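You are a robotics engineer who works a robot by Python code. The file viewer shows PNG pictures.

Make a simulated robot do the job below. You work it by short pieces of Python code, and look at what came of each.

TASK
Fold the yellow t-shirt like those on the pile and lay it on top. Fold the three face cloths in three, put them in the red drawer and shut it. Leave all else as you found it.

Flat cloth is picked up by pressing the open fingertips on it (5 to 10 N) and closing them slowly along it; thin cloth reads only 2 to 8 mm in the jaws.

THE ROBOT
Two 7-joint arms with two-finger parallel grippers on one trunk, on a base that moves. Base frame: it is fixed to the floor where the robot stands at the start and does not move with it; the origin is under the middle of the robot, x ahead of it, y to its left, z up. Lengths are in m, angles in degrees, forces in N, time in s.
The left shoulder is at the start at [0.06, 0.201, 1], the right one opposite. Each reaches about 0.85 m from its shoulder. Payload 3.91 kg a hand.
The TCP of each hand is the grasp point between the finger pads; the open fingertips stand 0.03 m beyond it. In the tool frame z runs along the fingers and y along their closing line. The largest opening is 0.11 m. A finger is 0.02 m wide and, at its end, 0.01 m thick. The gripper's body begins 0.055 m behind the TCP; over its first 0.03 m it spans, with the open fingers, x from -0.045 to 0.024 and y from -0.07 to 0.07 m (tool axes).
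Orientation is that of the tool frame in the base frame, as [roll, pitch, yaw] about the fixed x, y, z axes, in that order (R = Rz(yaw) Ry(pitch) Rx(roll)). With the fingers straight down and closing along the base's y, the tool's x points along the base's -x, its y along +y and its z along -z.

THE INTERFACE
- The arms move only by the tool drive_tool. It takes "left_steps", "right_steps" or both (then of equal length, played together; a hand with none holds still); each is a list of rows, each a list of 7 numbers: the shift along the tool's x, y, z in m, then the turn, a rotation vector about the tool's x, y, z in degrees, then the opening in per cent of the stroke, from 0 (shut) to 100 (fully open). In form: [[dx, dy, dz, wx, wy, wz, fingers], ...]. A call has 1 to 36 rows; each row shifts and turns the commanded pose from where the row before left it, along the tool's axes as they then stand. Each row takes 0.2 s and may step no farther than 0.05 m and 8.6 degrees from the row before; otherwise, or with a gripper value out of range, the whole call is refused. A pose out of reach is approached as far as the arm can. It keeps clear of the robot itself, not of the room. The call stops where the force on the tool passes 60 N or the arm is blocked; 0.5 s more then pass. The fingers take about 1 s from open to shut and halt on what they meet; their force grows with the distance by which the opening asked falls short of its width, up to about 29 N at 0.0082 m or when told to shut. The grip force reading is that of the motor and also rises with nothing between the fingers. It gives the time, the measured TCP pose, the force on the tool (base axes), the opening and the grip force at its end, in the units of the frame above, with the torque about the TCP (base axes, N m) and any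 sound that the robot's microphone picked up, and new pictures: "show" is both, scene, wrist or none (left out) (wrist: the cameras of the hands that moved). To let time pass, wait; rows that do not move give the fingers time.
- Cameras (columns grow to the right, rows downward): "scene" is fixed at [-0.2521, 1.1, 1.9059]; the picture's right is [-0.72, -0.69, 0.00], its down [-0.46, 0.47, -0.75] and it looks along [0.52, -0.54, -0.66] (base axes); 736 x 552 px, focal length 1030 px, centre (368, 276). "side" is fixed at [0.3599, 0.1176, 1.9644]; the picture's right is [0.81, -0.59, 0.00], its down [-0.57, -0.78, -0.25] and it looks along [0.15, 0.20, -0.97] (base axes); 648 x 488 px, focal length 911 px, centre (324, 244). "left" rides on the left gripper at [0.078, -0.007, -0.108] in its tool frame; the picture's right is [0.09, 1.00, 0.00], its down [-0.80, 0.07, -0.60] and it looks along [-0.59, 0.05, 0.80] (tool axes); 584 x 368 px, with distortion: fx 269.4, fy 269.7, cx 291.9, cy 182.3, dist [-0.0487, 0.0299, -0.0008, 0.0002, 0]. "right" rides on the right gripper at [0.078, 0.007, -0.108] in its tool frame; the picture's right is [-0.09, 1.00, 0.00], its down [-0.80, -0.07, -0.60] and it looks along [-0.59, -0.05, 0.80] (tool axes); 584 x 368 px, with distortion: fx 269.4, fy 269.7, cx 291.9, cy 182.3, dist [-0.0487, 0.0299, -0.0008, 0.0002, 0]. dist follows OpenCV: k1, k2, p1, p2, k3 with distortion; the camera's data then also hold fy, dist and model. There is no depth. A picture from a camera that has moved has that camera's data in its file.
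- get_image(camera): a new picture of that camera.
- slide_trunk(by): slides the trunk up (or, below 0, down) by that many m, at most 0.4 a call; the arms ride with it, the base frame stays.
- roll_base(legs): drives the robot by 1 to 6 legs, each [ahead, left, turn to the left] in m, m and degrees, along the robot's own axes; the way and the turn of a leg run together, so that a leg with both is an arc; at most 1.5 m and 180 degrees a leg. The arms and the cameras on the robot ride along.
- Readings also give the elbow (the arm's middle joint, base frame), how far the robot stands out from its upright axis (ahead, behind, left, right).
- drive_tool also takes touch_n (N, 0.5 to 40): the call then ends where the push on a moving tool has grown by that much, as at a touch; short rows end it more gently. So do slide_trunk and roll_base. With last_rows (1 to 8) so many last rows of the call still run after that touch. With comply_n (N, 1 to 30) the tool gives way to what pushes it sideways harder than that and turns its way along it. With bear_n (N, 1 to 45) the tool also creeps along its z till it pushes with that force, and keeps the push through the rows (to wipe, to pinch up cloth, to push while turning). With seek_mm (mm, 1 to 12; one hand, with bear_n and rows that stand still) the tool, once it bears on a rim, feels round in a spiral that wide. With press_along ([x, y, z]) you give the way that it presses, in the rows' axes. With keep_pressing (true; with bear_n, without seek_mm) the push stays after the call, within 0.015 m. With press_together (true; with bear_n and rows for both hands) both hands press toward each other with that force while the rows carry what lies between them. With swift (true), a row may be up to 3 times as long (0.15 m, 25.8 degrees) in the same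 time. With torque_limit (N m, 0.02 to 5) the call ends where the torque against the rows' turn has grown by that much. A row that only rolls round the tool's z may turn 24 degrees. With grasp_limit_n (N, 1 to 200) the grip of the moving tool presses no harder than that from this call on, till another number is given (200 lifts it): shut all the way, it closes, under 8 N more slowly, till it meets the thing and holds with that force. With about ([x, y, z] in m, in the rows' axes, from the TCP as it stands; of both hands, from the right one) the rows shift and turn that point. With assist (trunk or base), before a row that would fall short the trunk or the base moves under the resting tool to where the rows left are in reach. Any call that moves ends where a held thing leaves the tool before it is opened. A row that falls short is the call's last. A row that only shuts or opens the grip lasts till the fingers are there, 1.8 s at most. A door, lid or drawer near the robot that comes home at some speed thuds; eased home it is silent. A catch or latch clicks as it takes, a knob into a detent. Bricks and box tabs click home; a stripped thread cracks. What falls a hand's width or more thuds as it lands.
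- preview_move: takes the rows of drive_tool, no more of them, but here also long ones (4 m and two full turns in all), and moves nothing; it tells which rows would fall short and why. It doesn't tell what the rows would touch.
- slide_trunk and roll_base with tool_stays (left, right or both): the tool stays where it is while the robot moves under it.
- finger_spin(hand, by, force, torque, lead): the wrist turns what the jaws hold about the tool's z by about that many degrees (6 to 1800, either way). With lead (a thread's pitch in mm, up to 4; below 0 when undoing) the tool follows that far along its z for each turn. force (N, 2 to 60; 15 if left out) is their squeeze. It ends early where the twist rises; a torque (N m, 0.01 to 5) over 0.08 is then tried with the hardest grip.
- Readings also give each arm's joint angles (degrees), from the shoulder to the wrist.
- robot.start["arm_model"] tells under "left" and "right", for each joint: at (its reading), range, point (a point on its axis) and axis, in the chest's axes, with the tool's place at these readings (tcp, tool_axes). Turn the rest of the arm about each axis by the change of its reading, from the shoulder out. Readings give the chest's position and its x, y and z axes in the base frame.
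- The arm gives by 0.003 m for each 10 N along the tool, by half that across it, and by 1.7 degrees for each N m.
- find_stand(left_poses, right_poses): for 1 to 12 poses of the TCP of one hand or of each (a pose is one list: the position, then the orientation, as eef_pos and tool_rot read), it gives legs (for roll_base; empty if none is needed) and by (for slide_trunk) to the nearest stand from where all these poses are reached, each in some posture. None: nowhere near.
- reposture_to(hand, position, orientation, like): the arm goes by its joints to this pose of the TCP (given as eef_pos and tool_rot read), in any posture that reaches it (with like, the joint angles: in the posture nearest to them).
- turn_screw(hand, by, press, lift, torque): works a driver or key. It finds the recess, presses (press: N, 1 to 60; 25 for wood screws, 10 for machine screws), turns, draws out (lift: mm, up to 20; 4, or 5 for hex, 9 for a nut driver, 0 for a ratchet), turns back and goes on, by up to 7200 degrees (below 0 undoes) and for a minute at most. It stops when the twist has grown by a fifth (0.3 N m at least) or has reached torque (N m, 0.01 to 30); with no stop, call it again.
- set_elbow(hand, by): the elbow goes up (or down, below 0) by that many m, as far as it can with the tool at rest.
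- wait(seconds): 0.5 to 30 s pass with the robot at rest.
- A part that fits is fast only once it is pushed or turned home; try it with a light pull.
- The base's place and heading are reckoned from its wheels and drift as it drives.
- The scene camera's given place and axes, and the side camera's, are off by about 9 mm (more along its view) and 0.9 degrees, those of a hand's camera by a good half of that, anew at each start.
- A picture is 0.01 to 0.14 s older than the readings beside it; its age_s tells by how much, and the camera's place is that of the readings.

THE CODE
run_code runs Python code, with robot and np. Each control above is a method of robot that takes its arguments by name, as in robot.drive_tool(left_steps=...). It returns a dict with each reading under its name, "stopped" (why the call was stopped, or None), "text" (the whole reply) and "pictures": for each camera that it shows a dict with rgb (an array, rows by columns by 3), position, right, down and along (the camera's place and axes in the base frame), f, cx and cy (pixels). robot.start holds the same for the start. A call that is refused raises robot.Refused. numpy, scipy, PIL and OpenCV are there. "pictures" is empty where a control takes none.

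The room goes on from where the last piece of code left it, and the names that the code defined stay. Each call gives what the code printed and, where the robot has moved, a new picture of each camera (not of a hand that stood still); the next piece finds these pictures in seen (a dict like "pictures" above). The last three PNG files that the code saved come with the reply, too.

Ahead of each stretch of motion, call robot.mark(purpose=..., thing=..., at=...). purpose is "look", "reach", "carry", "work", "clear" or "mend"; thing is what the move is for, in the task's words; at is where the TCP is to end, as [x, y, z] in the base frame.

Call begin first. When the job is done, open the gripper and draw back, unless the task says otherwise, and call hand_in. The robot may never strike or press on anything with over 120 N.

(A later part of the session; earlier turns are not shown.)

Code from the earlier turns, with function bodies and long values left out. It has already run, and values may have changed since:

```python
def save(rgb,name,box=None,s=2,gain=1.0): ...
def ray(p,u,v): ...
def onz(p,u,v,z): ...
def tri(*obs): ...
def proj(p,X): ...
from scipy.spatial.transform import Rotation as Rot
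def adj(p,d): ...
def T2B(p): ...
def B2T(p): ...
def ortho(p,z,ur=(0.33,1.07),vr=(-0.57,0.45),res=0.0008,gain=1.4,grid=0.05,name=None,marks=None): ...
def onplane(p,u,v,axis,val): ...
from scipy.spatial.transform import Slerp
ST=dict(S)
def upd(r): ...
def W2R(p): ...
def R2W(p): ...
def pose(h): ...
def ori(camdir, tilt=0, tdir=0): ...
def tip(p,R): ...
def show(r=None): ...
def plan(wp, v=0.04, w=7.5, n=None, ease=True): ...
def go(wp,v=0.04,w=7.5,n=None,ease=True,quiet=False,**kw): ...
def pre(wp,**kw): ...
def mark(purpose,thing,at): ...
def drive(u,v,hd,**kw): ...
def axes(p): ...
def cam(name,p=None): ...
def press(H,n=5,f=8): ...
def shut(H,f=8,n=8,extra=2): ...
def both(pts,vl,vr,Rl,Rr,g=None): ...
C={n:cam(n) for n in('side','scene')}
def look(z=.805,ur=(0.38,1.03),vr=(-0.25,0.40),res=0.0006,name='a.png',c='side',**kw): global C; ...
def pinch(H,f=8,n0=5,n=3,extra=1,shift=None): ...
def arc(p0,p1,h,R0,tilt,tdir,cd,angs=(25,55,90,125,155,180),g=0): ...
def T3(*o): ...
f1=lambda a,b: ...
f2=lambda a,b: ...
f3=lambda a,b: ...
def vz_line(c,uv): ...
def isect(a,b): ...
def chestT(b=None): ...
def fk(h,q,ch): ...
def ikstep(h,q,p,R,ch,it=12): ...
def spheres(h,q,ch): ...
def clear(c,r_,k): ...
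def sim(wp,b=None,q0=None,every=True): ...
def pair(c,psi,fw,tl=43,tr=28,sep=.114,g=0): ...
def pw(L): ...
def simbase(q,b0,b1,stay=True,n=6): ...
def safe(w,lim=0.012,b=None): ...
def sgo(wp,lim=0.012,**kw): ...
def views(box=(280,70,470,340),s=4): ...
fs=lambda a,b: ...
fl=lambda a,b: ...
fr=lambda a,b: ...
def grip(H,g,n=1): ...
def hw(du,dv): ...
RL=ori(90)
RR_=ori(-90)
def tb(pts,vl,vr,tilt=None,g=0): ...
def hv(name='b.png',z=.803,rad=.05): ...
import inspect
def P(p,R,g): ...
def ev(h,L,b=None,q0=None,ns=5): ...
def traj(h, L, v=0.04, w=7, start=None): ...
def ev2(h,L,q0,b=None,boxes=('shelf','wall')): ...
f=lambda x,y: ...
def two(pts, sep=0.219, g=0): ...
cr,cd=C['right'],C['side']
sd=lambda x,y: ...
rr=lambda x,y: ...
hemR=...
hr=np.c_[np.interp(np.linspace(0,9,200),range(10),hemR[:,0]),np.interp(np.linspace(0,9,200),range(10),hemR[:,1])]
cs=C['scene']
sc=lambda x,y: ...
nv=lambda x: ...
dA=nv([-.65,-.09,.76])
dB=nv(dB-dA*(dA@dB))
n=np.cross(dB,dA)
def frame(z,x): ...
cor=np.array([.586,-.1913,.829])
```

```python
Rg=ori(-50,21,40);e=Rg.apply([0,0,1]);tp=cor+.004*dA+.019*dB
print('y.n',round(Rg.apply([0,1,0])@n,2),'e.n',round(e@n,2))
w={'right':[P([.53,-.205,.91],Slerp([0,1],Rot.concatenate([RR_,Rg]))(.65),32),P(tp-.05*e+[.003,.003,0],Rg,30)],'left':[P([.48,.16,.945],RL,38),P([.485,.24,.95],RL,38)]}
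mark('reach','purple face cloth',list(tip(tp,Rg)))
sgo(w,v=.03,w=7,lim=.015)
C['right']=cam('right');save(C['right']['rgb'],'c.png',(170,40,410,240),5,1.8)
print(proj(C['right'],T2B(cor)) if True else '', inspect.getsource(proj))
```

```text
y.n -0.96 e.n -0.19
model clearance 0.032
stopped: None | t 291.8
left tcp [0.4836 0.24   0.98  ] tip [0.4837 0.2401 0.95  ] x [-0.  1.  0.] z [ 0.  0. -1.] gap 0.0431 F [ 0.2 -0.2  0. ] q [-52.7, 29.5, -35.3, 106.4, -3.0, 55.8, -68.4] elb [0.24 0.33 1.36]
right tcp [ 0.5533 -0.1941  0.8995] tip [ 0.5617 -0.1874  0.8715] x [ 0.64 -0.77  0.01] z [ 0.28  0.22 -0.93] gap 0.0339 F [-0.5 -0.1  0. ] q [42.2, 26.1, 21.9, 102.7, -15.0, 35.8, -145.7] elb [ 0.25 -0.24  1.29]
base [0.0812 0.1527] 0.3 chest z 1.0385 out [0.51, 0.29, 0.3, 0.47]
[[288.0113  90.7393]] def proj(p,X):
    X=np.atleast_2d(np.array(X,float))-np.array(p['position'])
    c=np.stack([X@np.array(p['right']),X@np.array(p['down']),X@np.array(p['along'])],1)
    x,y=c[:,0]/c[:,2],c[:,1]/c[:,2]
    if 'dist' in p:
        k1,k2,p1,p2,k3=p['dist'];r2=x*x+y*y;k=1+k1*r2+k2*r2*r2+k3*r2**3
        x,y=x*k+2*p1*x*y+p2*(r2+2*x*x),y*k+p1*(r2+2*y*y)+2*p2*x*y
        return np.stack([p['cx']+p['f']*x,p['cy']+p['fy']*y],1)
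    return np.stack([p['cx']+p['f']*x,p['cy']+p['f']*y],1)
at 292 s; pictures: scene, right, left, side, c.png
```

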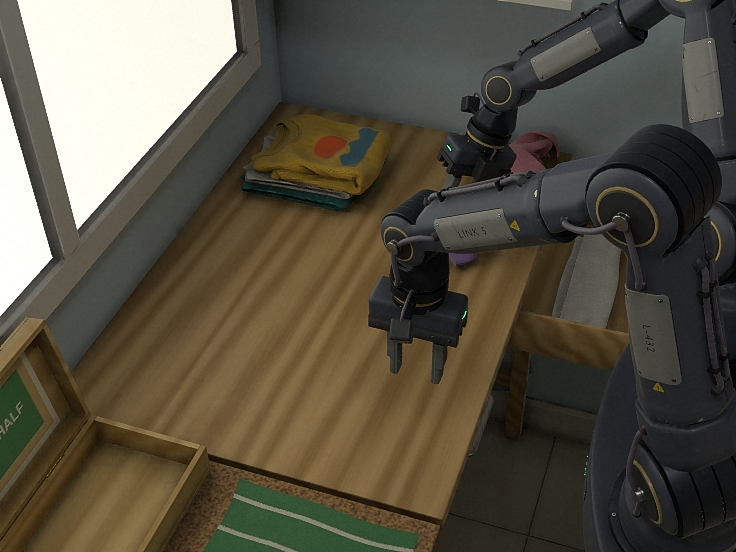

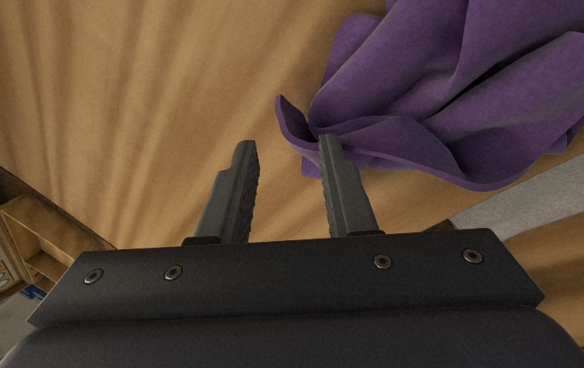

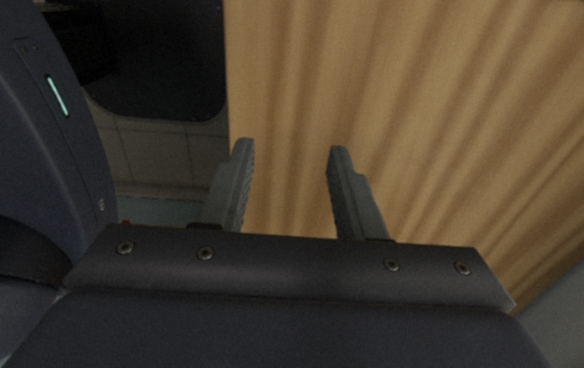

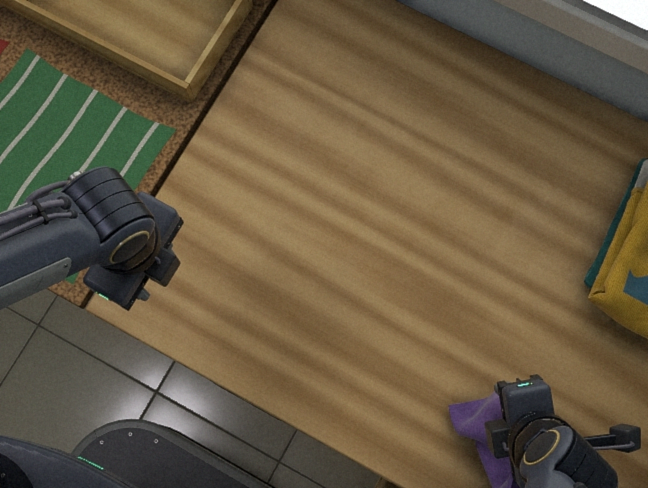

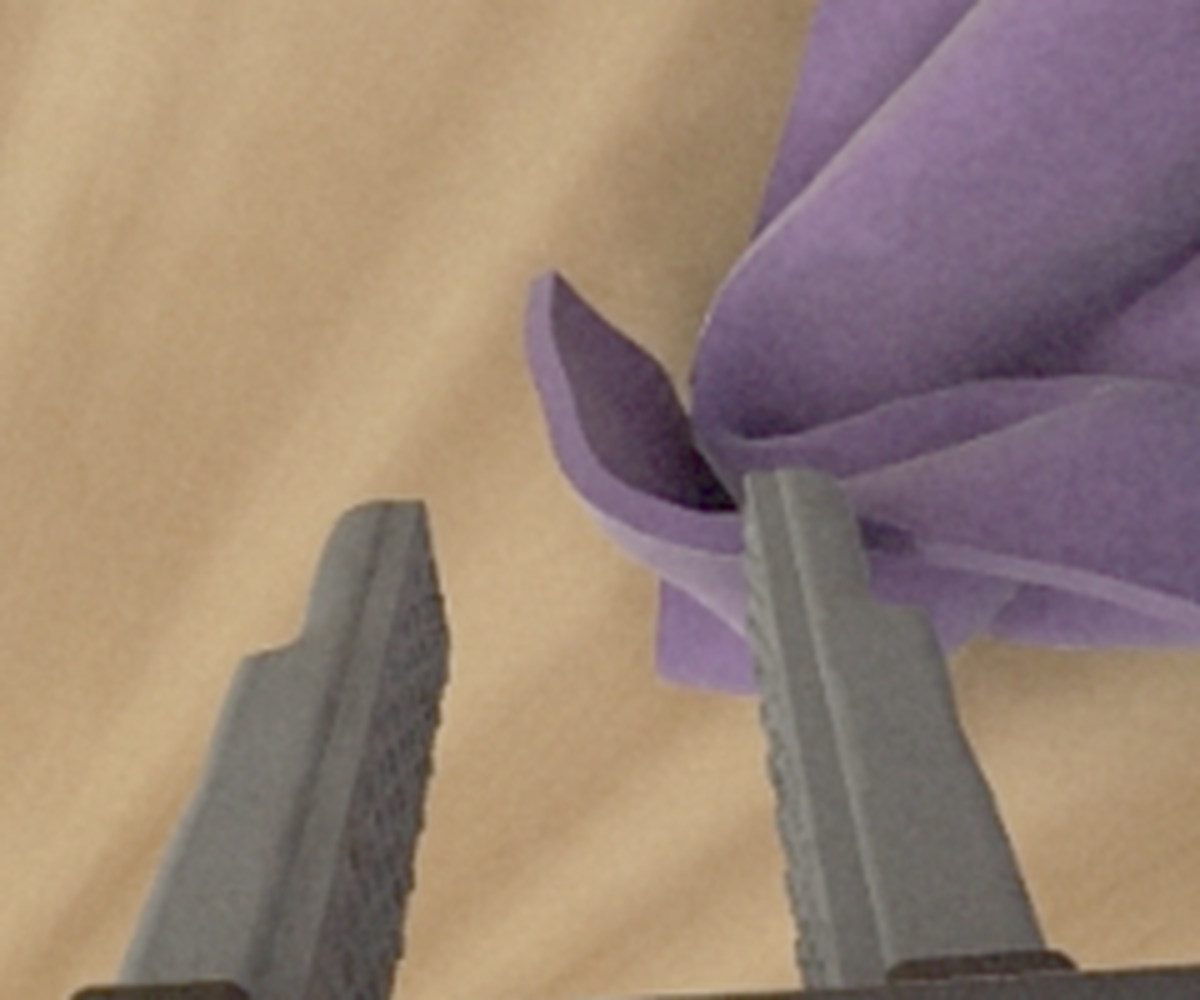

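```python
w={'right':[P([.574,-.199,.868],Rg,26),P([.579,-.185,.84],Rg,25),P([.575,-.175,.826],Rg,25)]}
sgo(w,v=.012,lim=.012,quiet=True)
C['right']=cam('right');save(C['right']['rgb'],'b.png',(170,40,410,240),4,1.8)
```

```text
model clearance 0.022
at 294 s; pictures: scene, right, side, b.png
```

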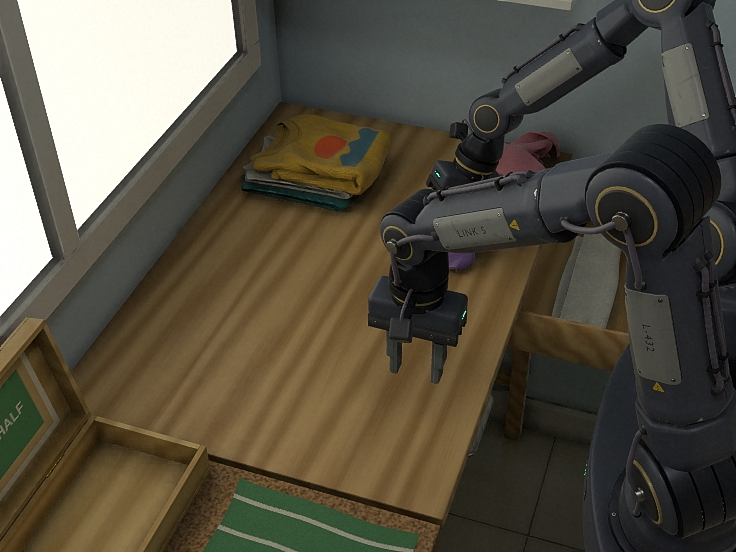

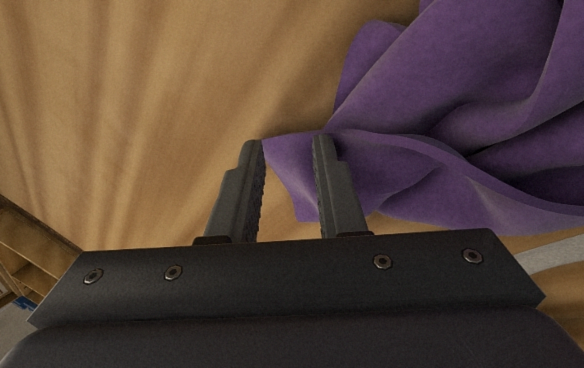

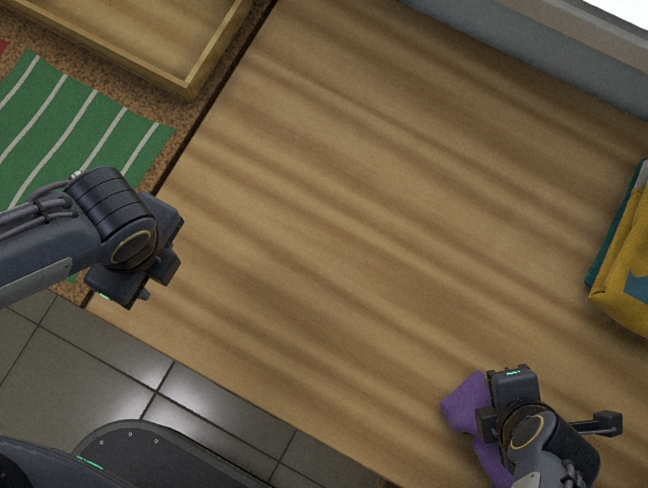

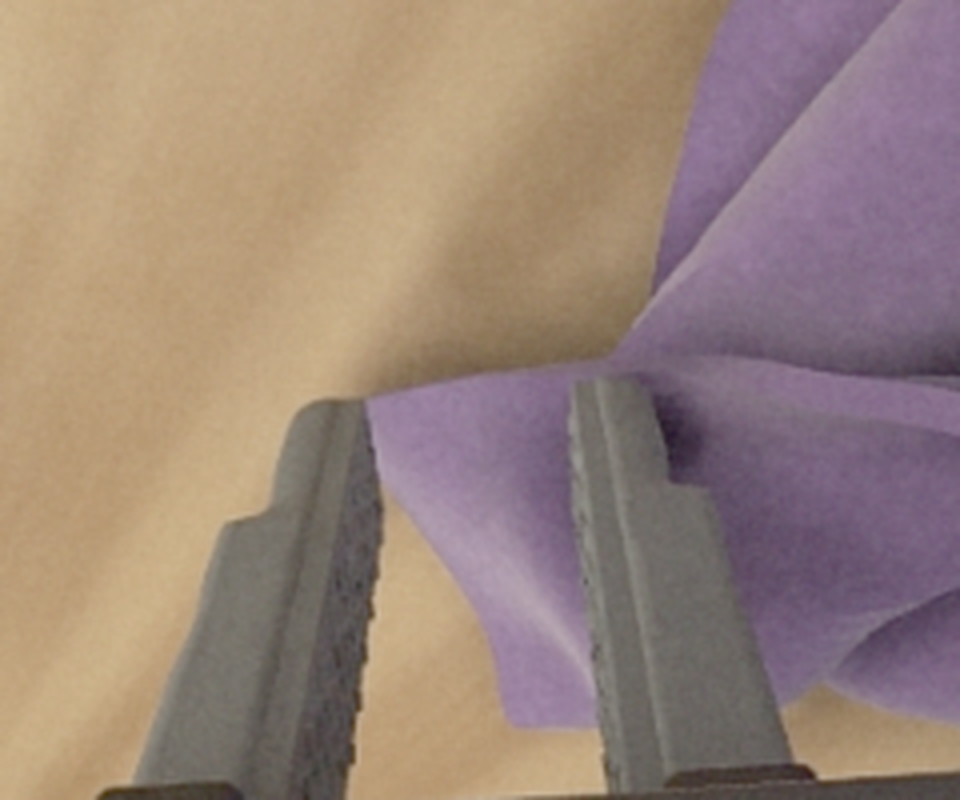

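```python
for c in('side','right'):C[c]=cam(c)
cr,cd=C['right'],C['side']
save(cd['rgb'],'a.png',(430,350,540,450),9,2.2)
p,R=pose('right');t_=p+.03*R.apply([0,0,1]);y=R.apply([0,1,0]);print('tips',t_,t_+y*.014,t_-y*.014,ST['right_ft_force'])
for z in(.803,.812,.82,.83):
    X=onz(cr,262,140,z);print(z,X.round(4),(proj(cd,T2B(X))-[430,350])*9,'| hemB pt',onz(cr,297,221,z).round(3),(proj(cd,T2B(onz(cr,297,221,z)))-[430,350])*9)
```

```text
tips [ 0.5752 -0.1751  0.8262] [ 0.5652 -0.1835  0.8212] [ 0.5852 -0.1667  0.8313] [0.3, -0.4, 1.4]
0.803 [0.5996 0.112  0.803 ] [[-1129.4184  -700.4888]] | hemB pt [0.524 0.125 0.803] [[-1467.3272  -299.3153]]
0.812 [0.602  0.1048 0.812 ] [[-1079.8039  -705.7777]] | hemB pt [0.531 0.118 0.812] [[-1398.7188  -326.5043]]
0.82 [0.6042 0.0985 0.82  ] [[-1035.0632  -710.5471]] | hemB pt [0.538 0.11  0.82 ] [[-1336.931   -350.9904]]
0.83 [0.6069 0.0906 0.83  ] [[-978.272  -716.6011]] | hemB pt [0.545 0.102 0.83 ] [[-1258.6117  -382.0278]]
at 294 s; pictures: a.png
```

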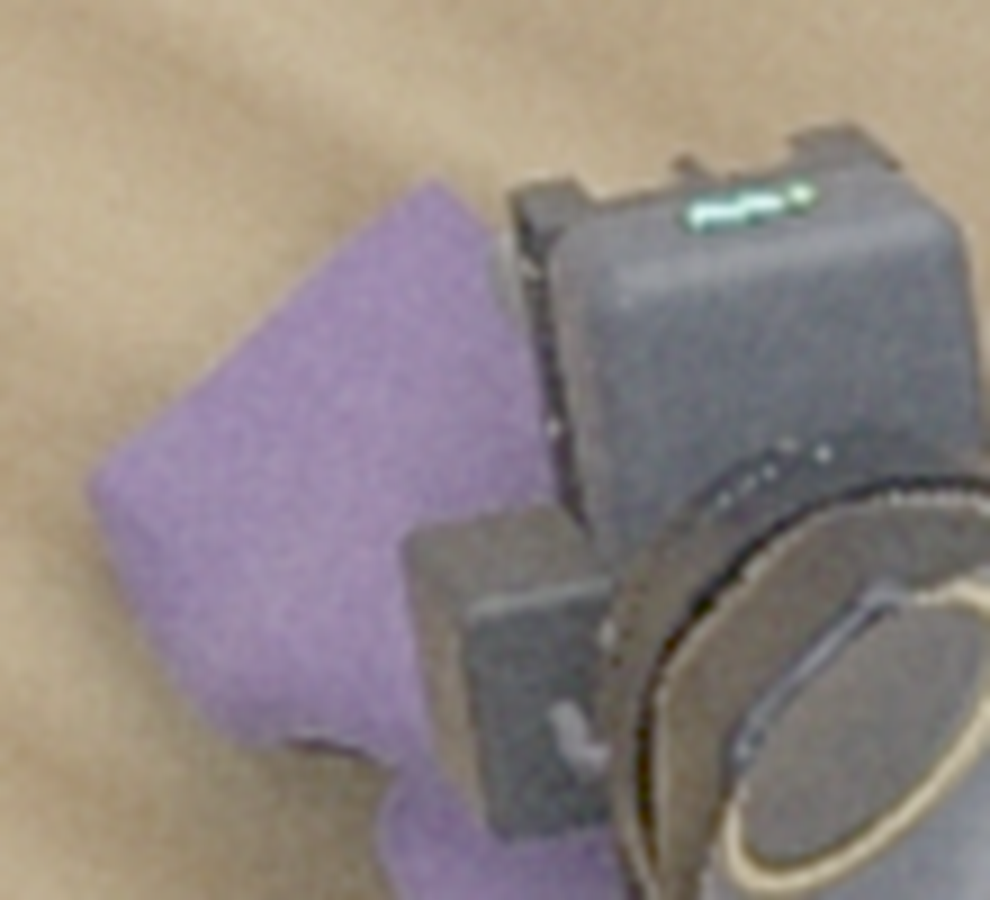

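```python
s2=lambda x,y:(cd,430+x/9,350+y/9)
print(T3(s2(435,177),(cr,261.5,139.5)),T3(s2(90,488),(cr,297,221)))
for q in[(290,134),(322,130),(350,129)]:print(q,[onplane(cr,*q,2,z).round(3) for z in(.81,.82)])
ortho(cr,.812,(.50,.65),(-.25,-.09),.0002,name='b.png',gain=1.8,grid=.01,marks=[t_+s*.014*y+k*.01*R.apply([1,0,0]) for s in(-1,1) for k in(-1,1)]);
```

```text
(array([ 0.5944, -0.1452,  0.8016]), [0.0018, 0.0018]) (array([ 0.5327, -0.1205,  0.8177]), [0.0016, 0.0016])
(290, 134) [array([ 0.58 , -0.171,  0.81 ]), array([ 0.58 , -0.178,  0.82 ])]
(322, 130) [array([ 0.567, -0.188,  0.81 ]), array([ 0.568, -0.194,  0.82 ])]
(350, 129) [array([ 0.555, -0.2  ,  0.81 ]), array([ 0.557, -0.205,  0.82 ])]
at 294 s; pictures: b.png
```

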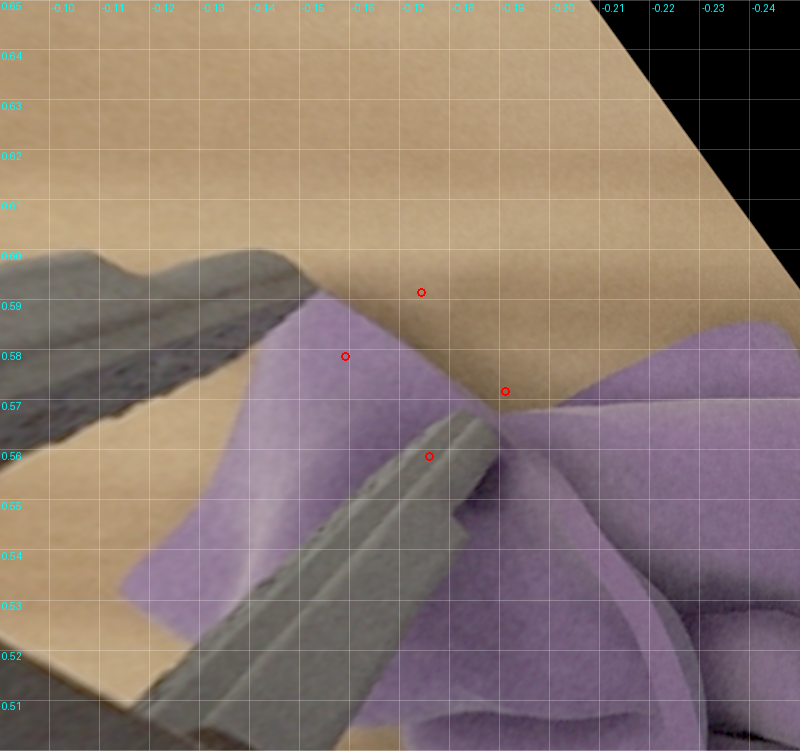

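```python
Rp=ori(-38)
w={'right':[P([.575,-.172,.842],ori(-47,15,40),28),P([.572,-.15,.845],Rp,32)]}
mark('reach','purple face cloth',[.571,-.149,.835])
sgo(w,v=.012,w=5,lim=.012)
for c in('side','right'):C[c]=cam(c)
cr,cd=C['right'],C['side']
save(cd['rgb'],'a.png',(430,350,540,450),9,2.2);save(cr['rgb'],'c.png',(170,40,410,240),4,1.8)
```

```text
model clearance 0.038
stopped: None | t 295.8
left tcp [0.4843 0.2399 0.9803] tip [0.4843 0.24   0.9503] x [-0.  1.  0.] z [ 0.  0. -1.] gap 0.0431 F [ 0.3 -0.3  0. ] q [-52.7, 29.5, -35.3, 106.2, -3.0, 55.9, -68.3] elb [0.24 0.33 1.36]
right tcp [ 0.5721 -0.1495  0.875 ] tip [ 0.572  -0.1495  0.845 ] x [ 0.79 -0.62 -0.  ] z [-0.  0. -1.] gap 0.0349 F [-0.1  0.2  0.1] q [18.3, 35.9, 9.9, 94.0, -33.2, 51.6, -130.7] elb [ 0.33 -0.2   1.27]
base [0.0812 0.1527] 0.3 chest z 1.0385 out [0.57, 0.29, 0.3, 0.42]
at 296 s; pictures: scene, right, side, a.png, c.png
```

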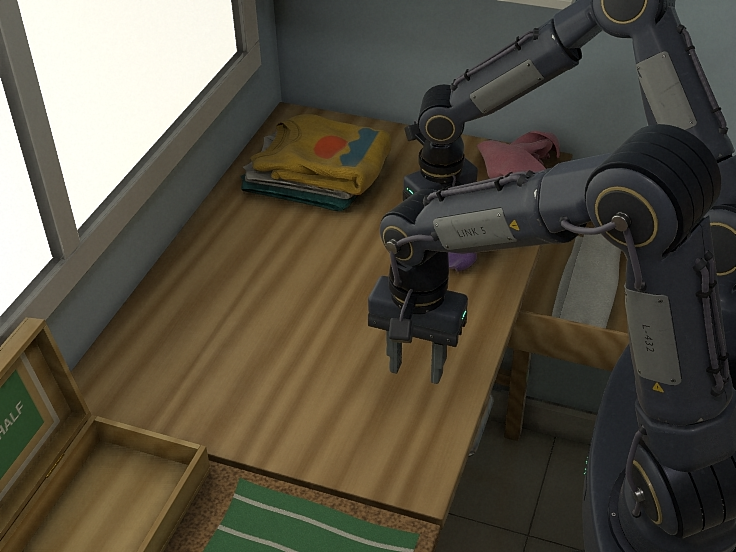

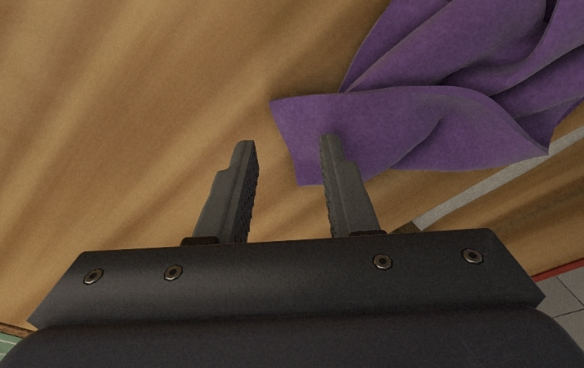

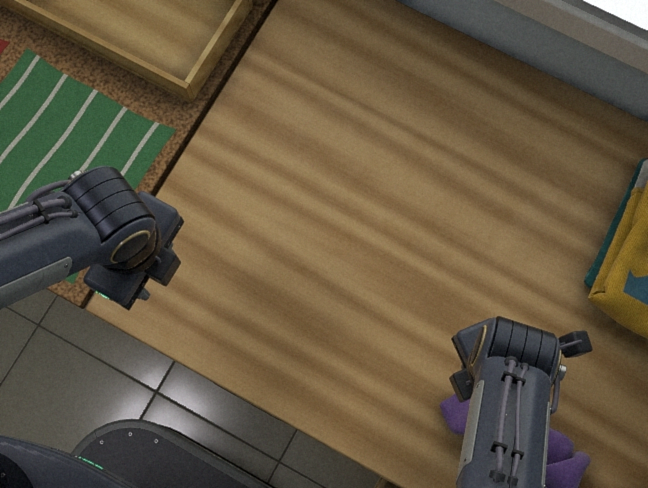

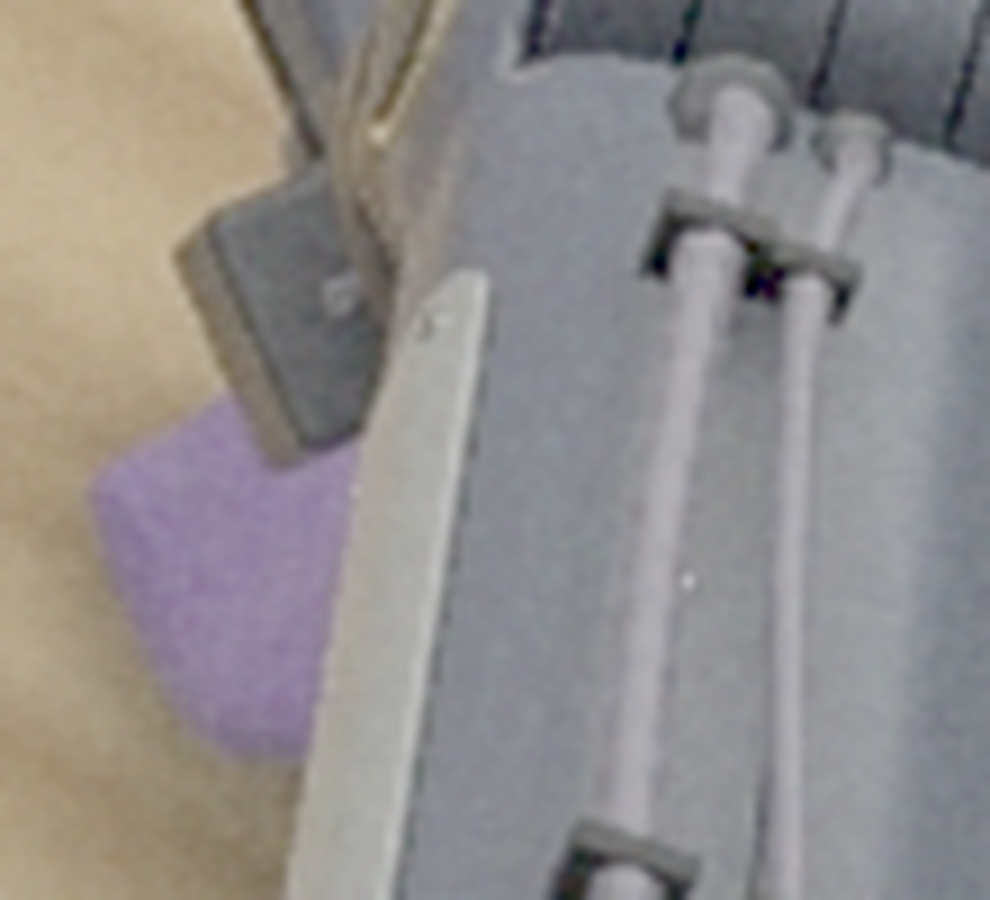

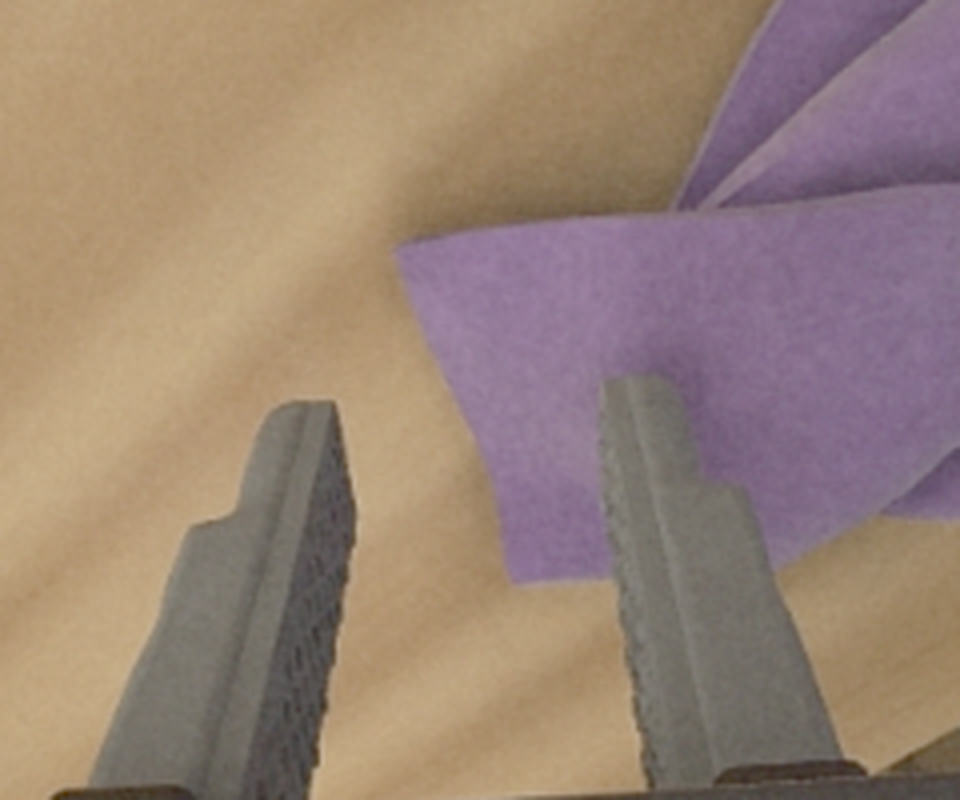

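```python
p,R=pose('right');y=R.apply([0,1,0]);t_=np.array([.577,-.151,.805])
ortho(cr,.805,(.50,.65),(-.25,-.09),.0002,name='b.png',gain=1.8,grid=.01,marks=[t_+s*.0175*y+k*.01*R.apply([1,0,0]) for s in(-1,1) for k in(-1,1)]);
```

```text
at 296 s; pictures: b.png
```

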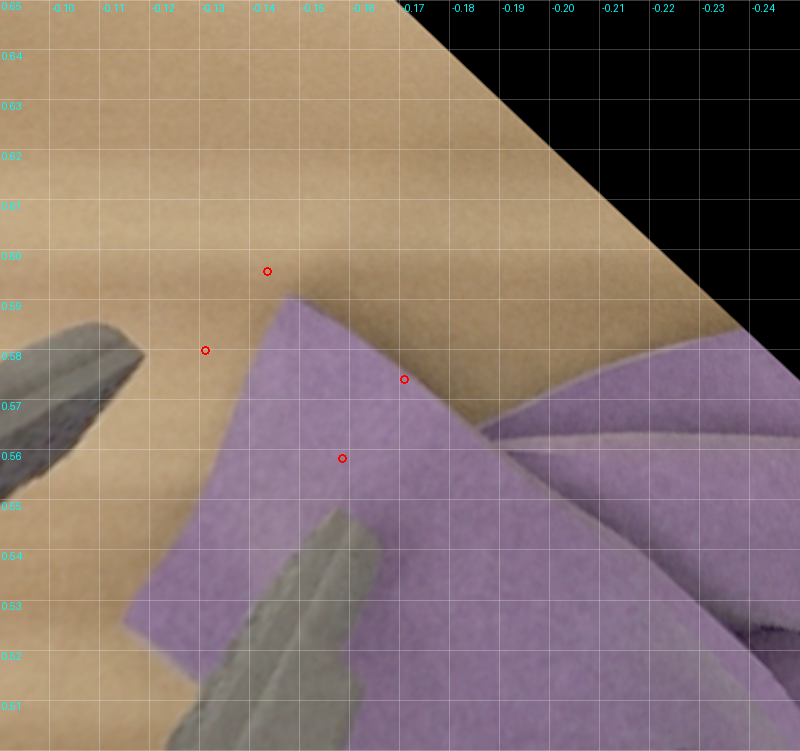

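```python
Rp=ori(-32)
go({'right':[P([.5765,-.149,.808],Rp,32)]},v=.012,quiet=True)
pinch(['right'],7,5,3)
C['right']=cam('right');save(C['right']['rgb'],'c.png',(170,40,410,240),4,1.8)
```

```text
stopped: None | t 300.9
left tcp [0.484  0.2401 0.9804] tip [0.4841 0.2402 0.9504] x [-0.  1.  0.] z [ 0.  0. -1.] gap 0.0431 F [-0.  -0.3  0.1] q [-52.7, 29.6, -35.3, 106.2, -3.0, 55.9, -68.3] elb [0.24 0.33 1.36]
right tcp [ 0.576  -0.1496  0.8344] tip [ 0.5757 -0.1497  0.8044] x [ 0.85 -0.53 -0.01] z [-0.01 -0.   -1.  ] gap 0.0041 F [-1.6 -1.1  7.3] q [19.3, 41.4, 9.5, 93.1, -36.5, 47.9, -134.7] elb [ 0.35 -0.2   1.25]
base [0.0812 0.1527] 0.3 chest z 1.0385 out [0.58, 0.29, 0.3, 0.43]
grip 0.0 28.6
at 301 s; pictures: scene, right, side, c.png
```

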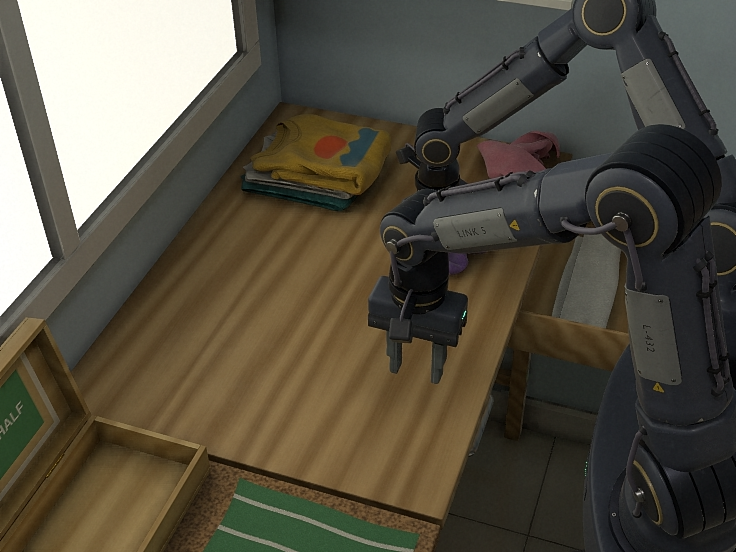

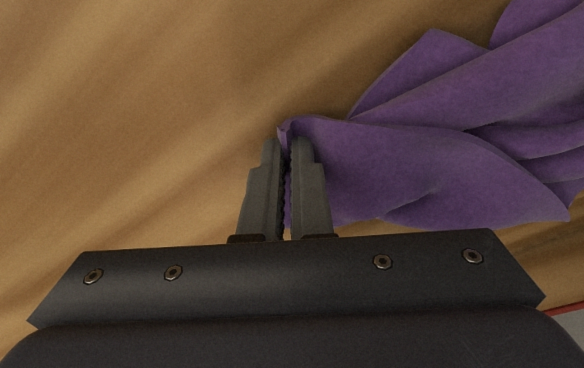

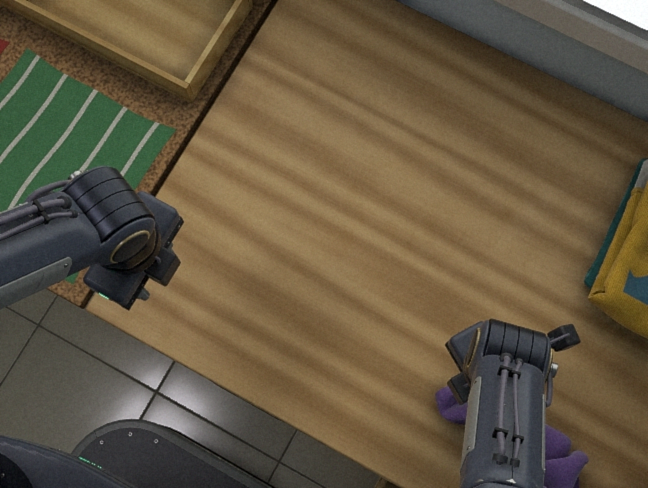

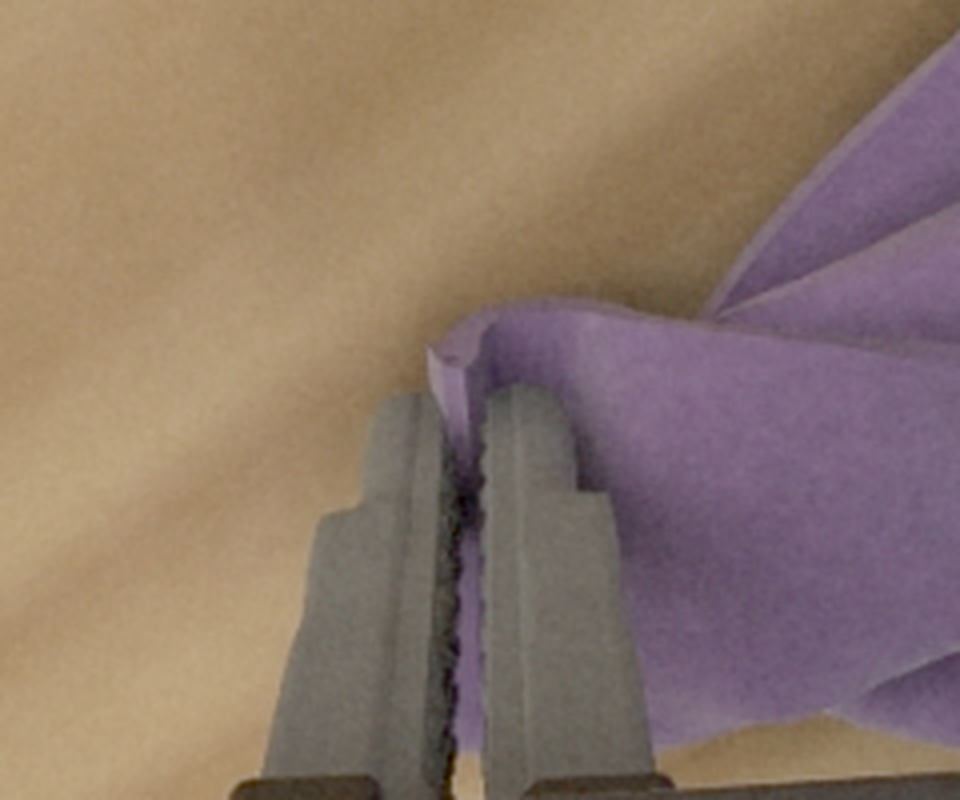

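```python
RLa=ori(120,65,-60)
w={'right':[P([.577,-.135,.88],ori(-40),0),P([.585,-.04,1.03],ori(-65),0),P([.60,.09,1.17],RR_,0)],
   'left':[P([.49,.25,.955],ori(96,10,-60),38),P([.515,.275,.975],ori(108,38,-60),38),P([.535,.28,1.0],RLa,38)]}
sim(w)
mark('carry','purple face cloth',[.60,.09,1.20])
sgo(w,v=.035,w=7)
views((250,40,520,380),3)
```

```text
0 err 0.000 {'shelf': (0.065, 'r', 7)} ('r', [15, 33, 11, 92, -32, 57, -128], [0.32, -0.19, 1.29]) ('l', [-49, 23, -36, 111, 2, 48, -71], [0.23, 0.37, 1.37])
1 err 0.000 {} ('r', [-3, 27, 11, 80, -25, 79, -96], [0.3, -0.14, 1.32]) ('l', [-25, 13, -27, 119, 35, 36, -103], [0.21, 0.44, 1.36])
2 err 0.000 {} ('r', [-25, 39, 10, 44, -24, 107, -62], [0.34, -0.05, 1.31]) ('l', [-4, 17, -22, 122, 75, 53, -138], [0.24, 0.46, 1.35])
model clearance 0.065
stopped: None | t 305.0
left tcp [0.5217 0.3028 1.0115] tip [0.5354 0.2793 0.9988] x [-0.21  0.36 -0.91] z [ 0.46 -0.78 -0.42] gap 0.0431 F [ 0.1 -0.6 -1.1] q [-2.9, 16.3, -20.3, 123.0, 75.3, 51.7, -137.6] elb [0.23 0.47 1.34]
right tcp [0.5974 0.0895 1.1981] tip [0.5976 0.0895 1.1681] x [ 0.01 -1.    0.  ] z [ 0.01  0.   -1.  ] gap 0.0041 F [ 0.   0.3 -0.5] q [-24.1, 37.9, 10.8, 46.8, -24.5, 105.6, -61.6] elb [ 0.33 -0.06  1.32]
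base [0.0812 0.1527] 0.3 chest z 1.0385 out [0.57, 0.29, 0.37, 0.29]
at 306 s; pictures: scene, right, left, side, a.png, b.png, c.png
```

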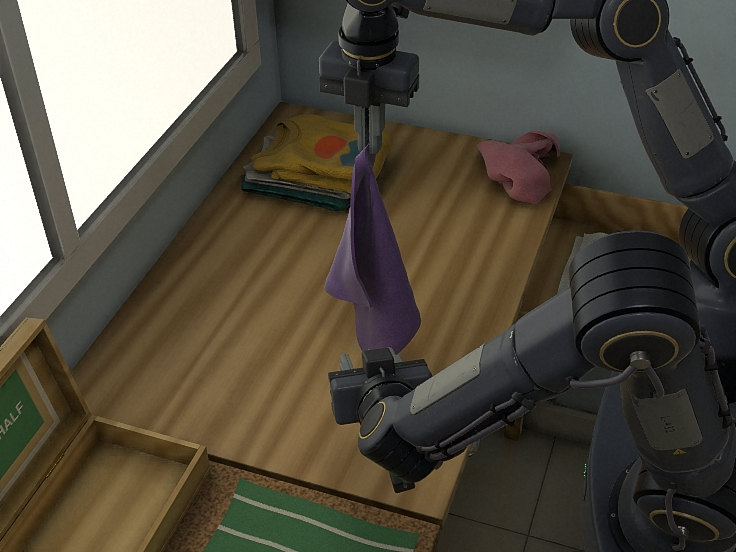

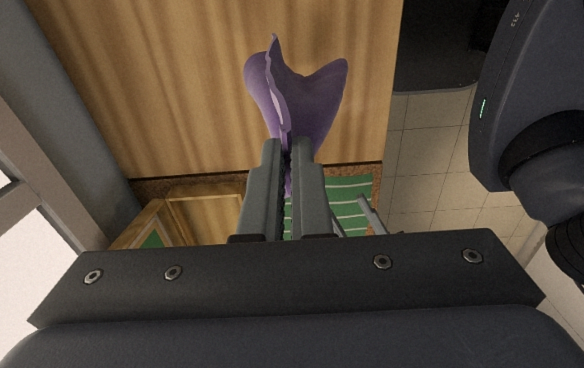

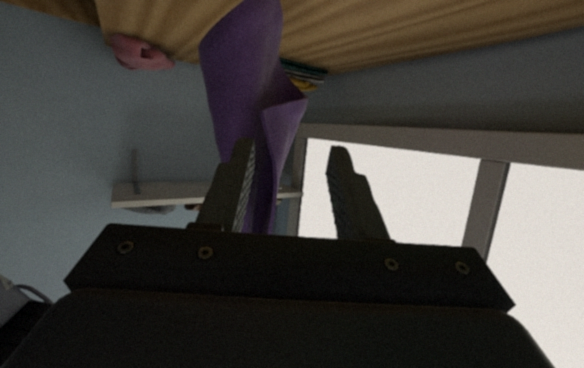

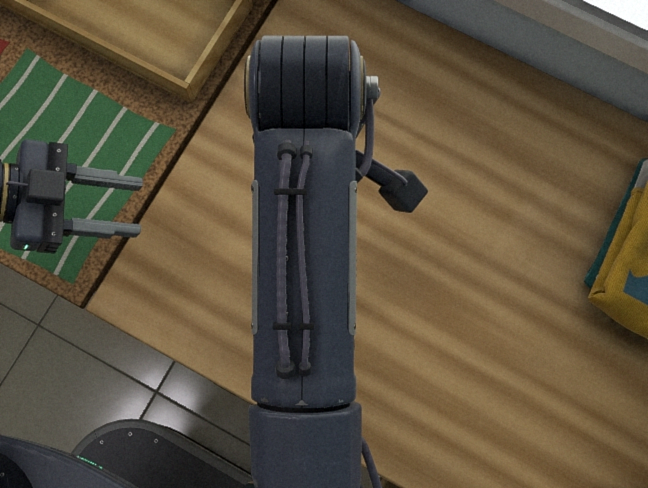

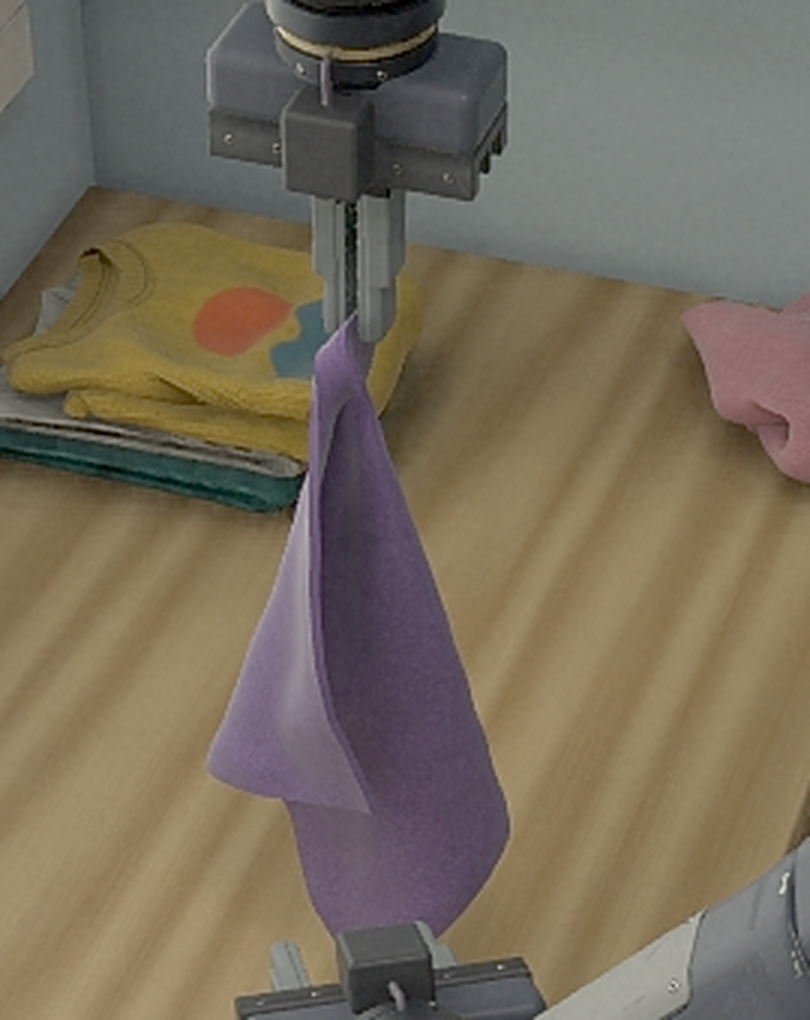

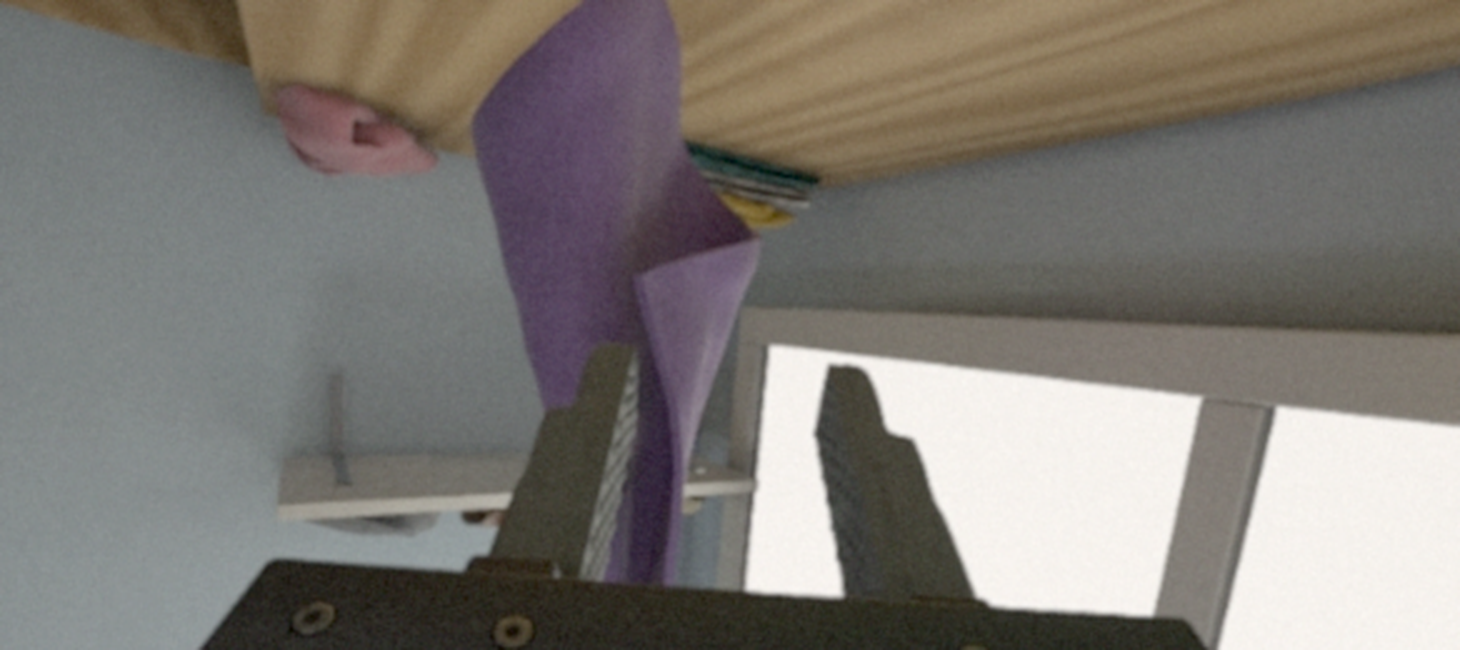

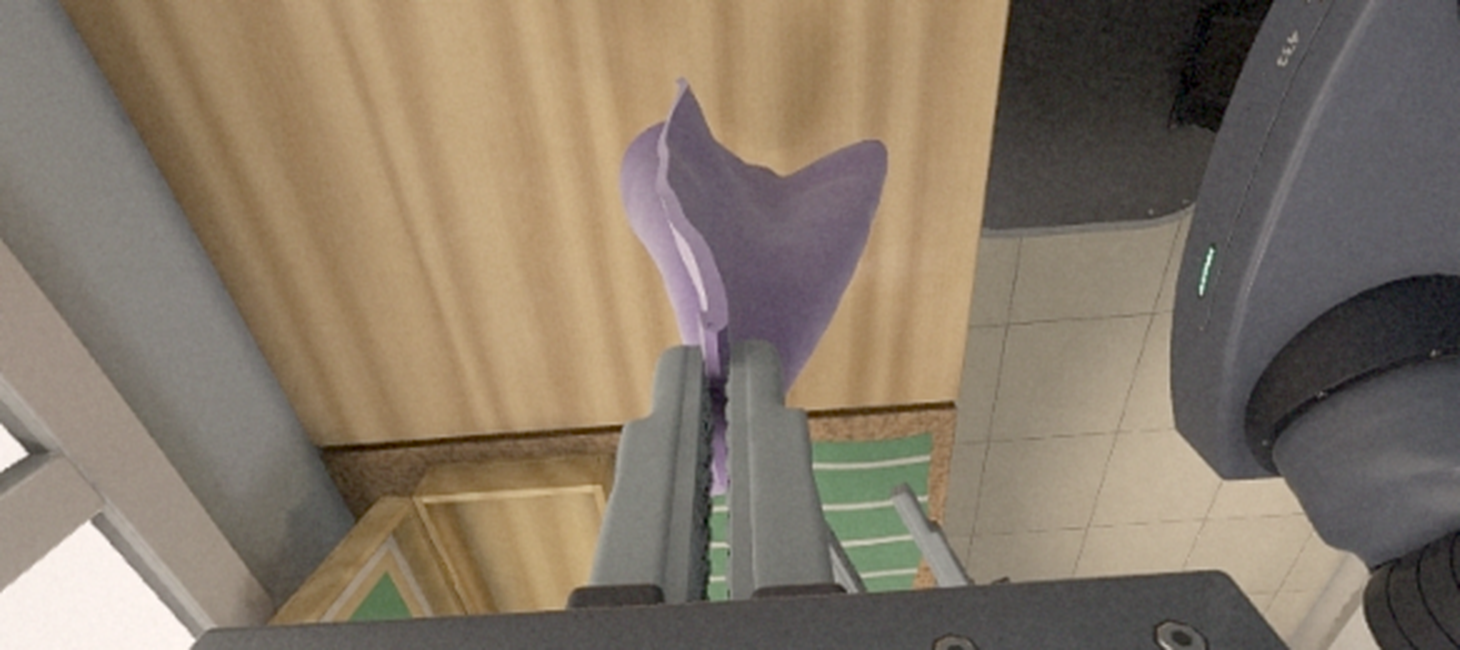

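```python
cs,cl=C['scene'],C['left']
sc=lambda x,y:(cs,250+x/3,40+y/3);lf=lambda x,y:(cl,x/2.5,y/2.5)
c2=T3(sc(370,810),lf(637,277));print('corner',c2);f2=T3(sc(208,770),lf(757,238));print('fold',f2)
def match(a,poly,fb):
    poly=np.array(poly,float);k=np.linspace(0,len(poly)-1,150);q=np.c_[np.interp(k,range(len(poly)),poly[:,0]),np.interp(k,range(len(poly)),poly[:,1])]
    i=int(np.argmin([T3(a,fb(*x))[1][0] for x in q]));return T3(a,fb(*q[i]))[0].round(4),q[i].round()
for s in[(355,770),(337,720),(322,660),(316,560)]:print('top hem',match(sc(*s),[(640,277),(652,330),(668,400),(680,460),(678,520),(670,580)],lf))
for s in[(330,805),(285,798),(245,790)]:print('bottom hem',match(sc(*s),[(637,277),(680,260),(720,247),(757,238)],lf))
```

```text
corner (array([0.5663, 0.166 , 0.9711]), [0.0044, 0.0044])
fold (array([0.6538, 0.1284, 0.9409]), [0.0104, 0.0104])
top hem (array([0.5622, 0.2078, 1.0316]), array([678., 449.]))
top hem (array([0.5759, 0.1878, 1.0393]), array([679., 457.]))
top hem (array([0.592 , 0.1599, 1.0459]), array([679., 457.]))
top hem (array([0.6204, 0.0954, 1.0442]), array([673., 427.]))
bottom hem (array([0.5926, 0.1585, 0.9587]), array([699., 254.]))
bottom hem (array([0.6168, 0.1523, 0.9504]), array([741., 242.]))
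bottom hem (array([0.6353, 0.1447, 0.9451]), array([757., 238.]))
at 306 s; pictures: none, as the robot has not moved
```

```python
for c in('scene','left'):C[c]=cam(c)
cs,cl=C['scene'],C['left']
save(cs['rgb'],'a.png',(310,220,430,340),8,2);save(cl['rgb'],'b.png',(220,60,340,200),8,2.2)
```

```text
at 310 s; pictures: a.png, b.png
```

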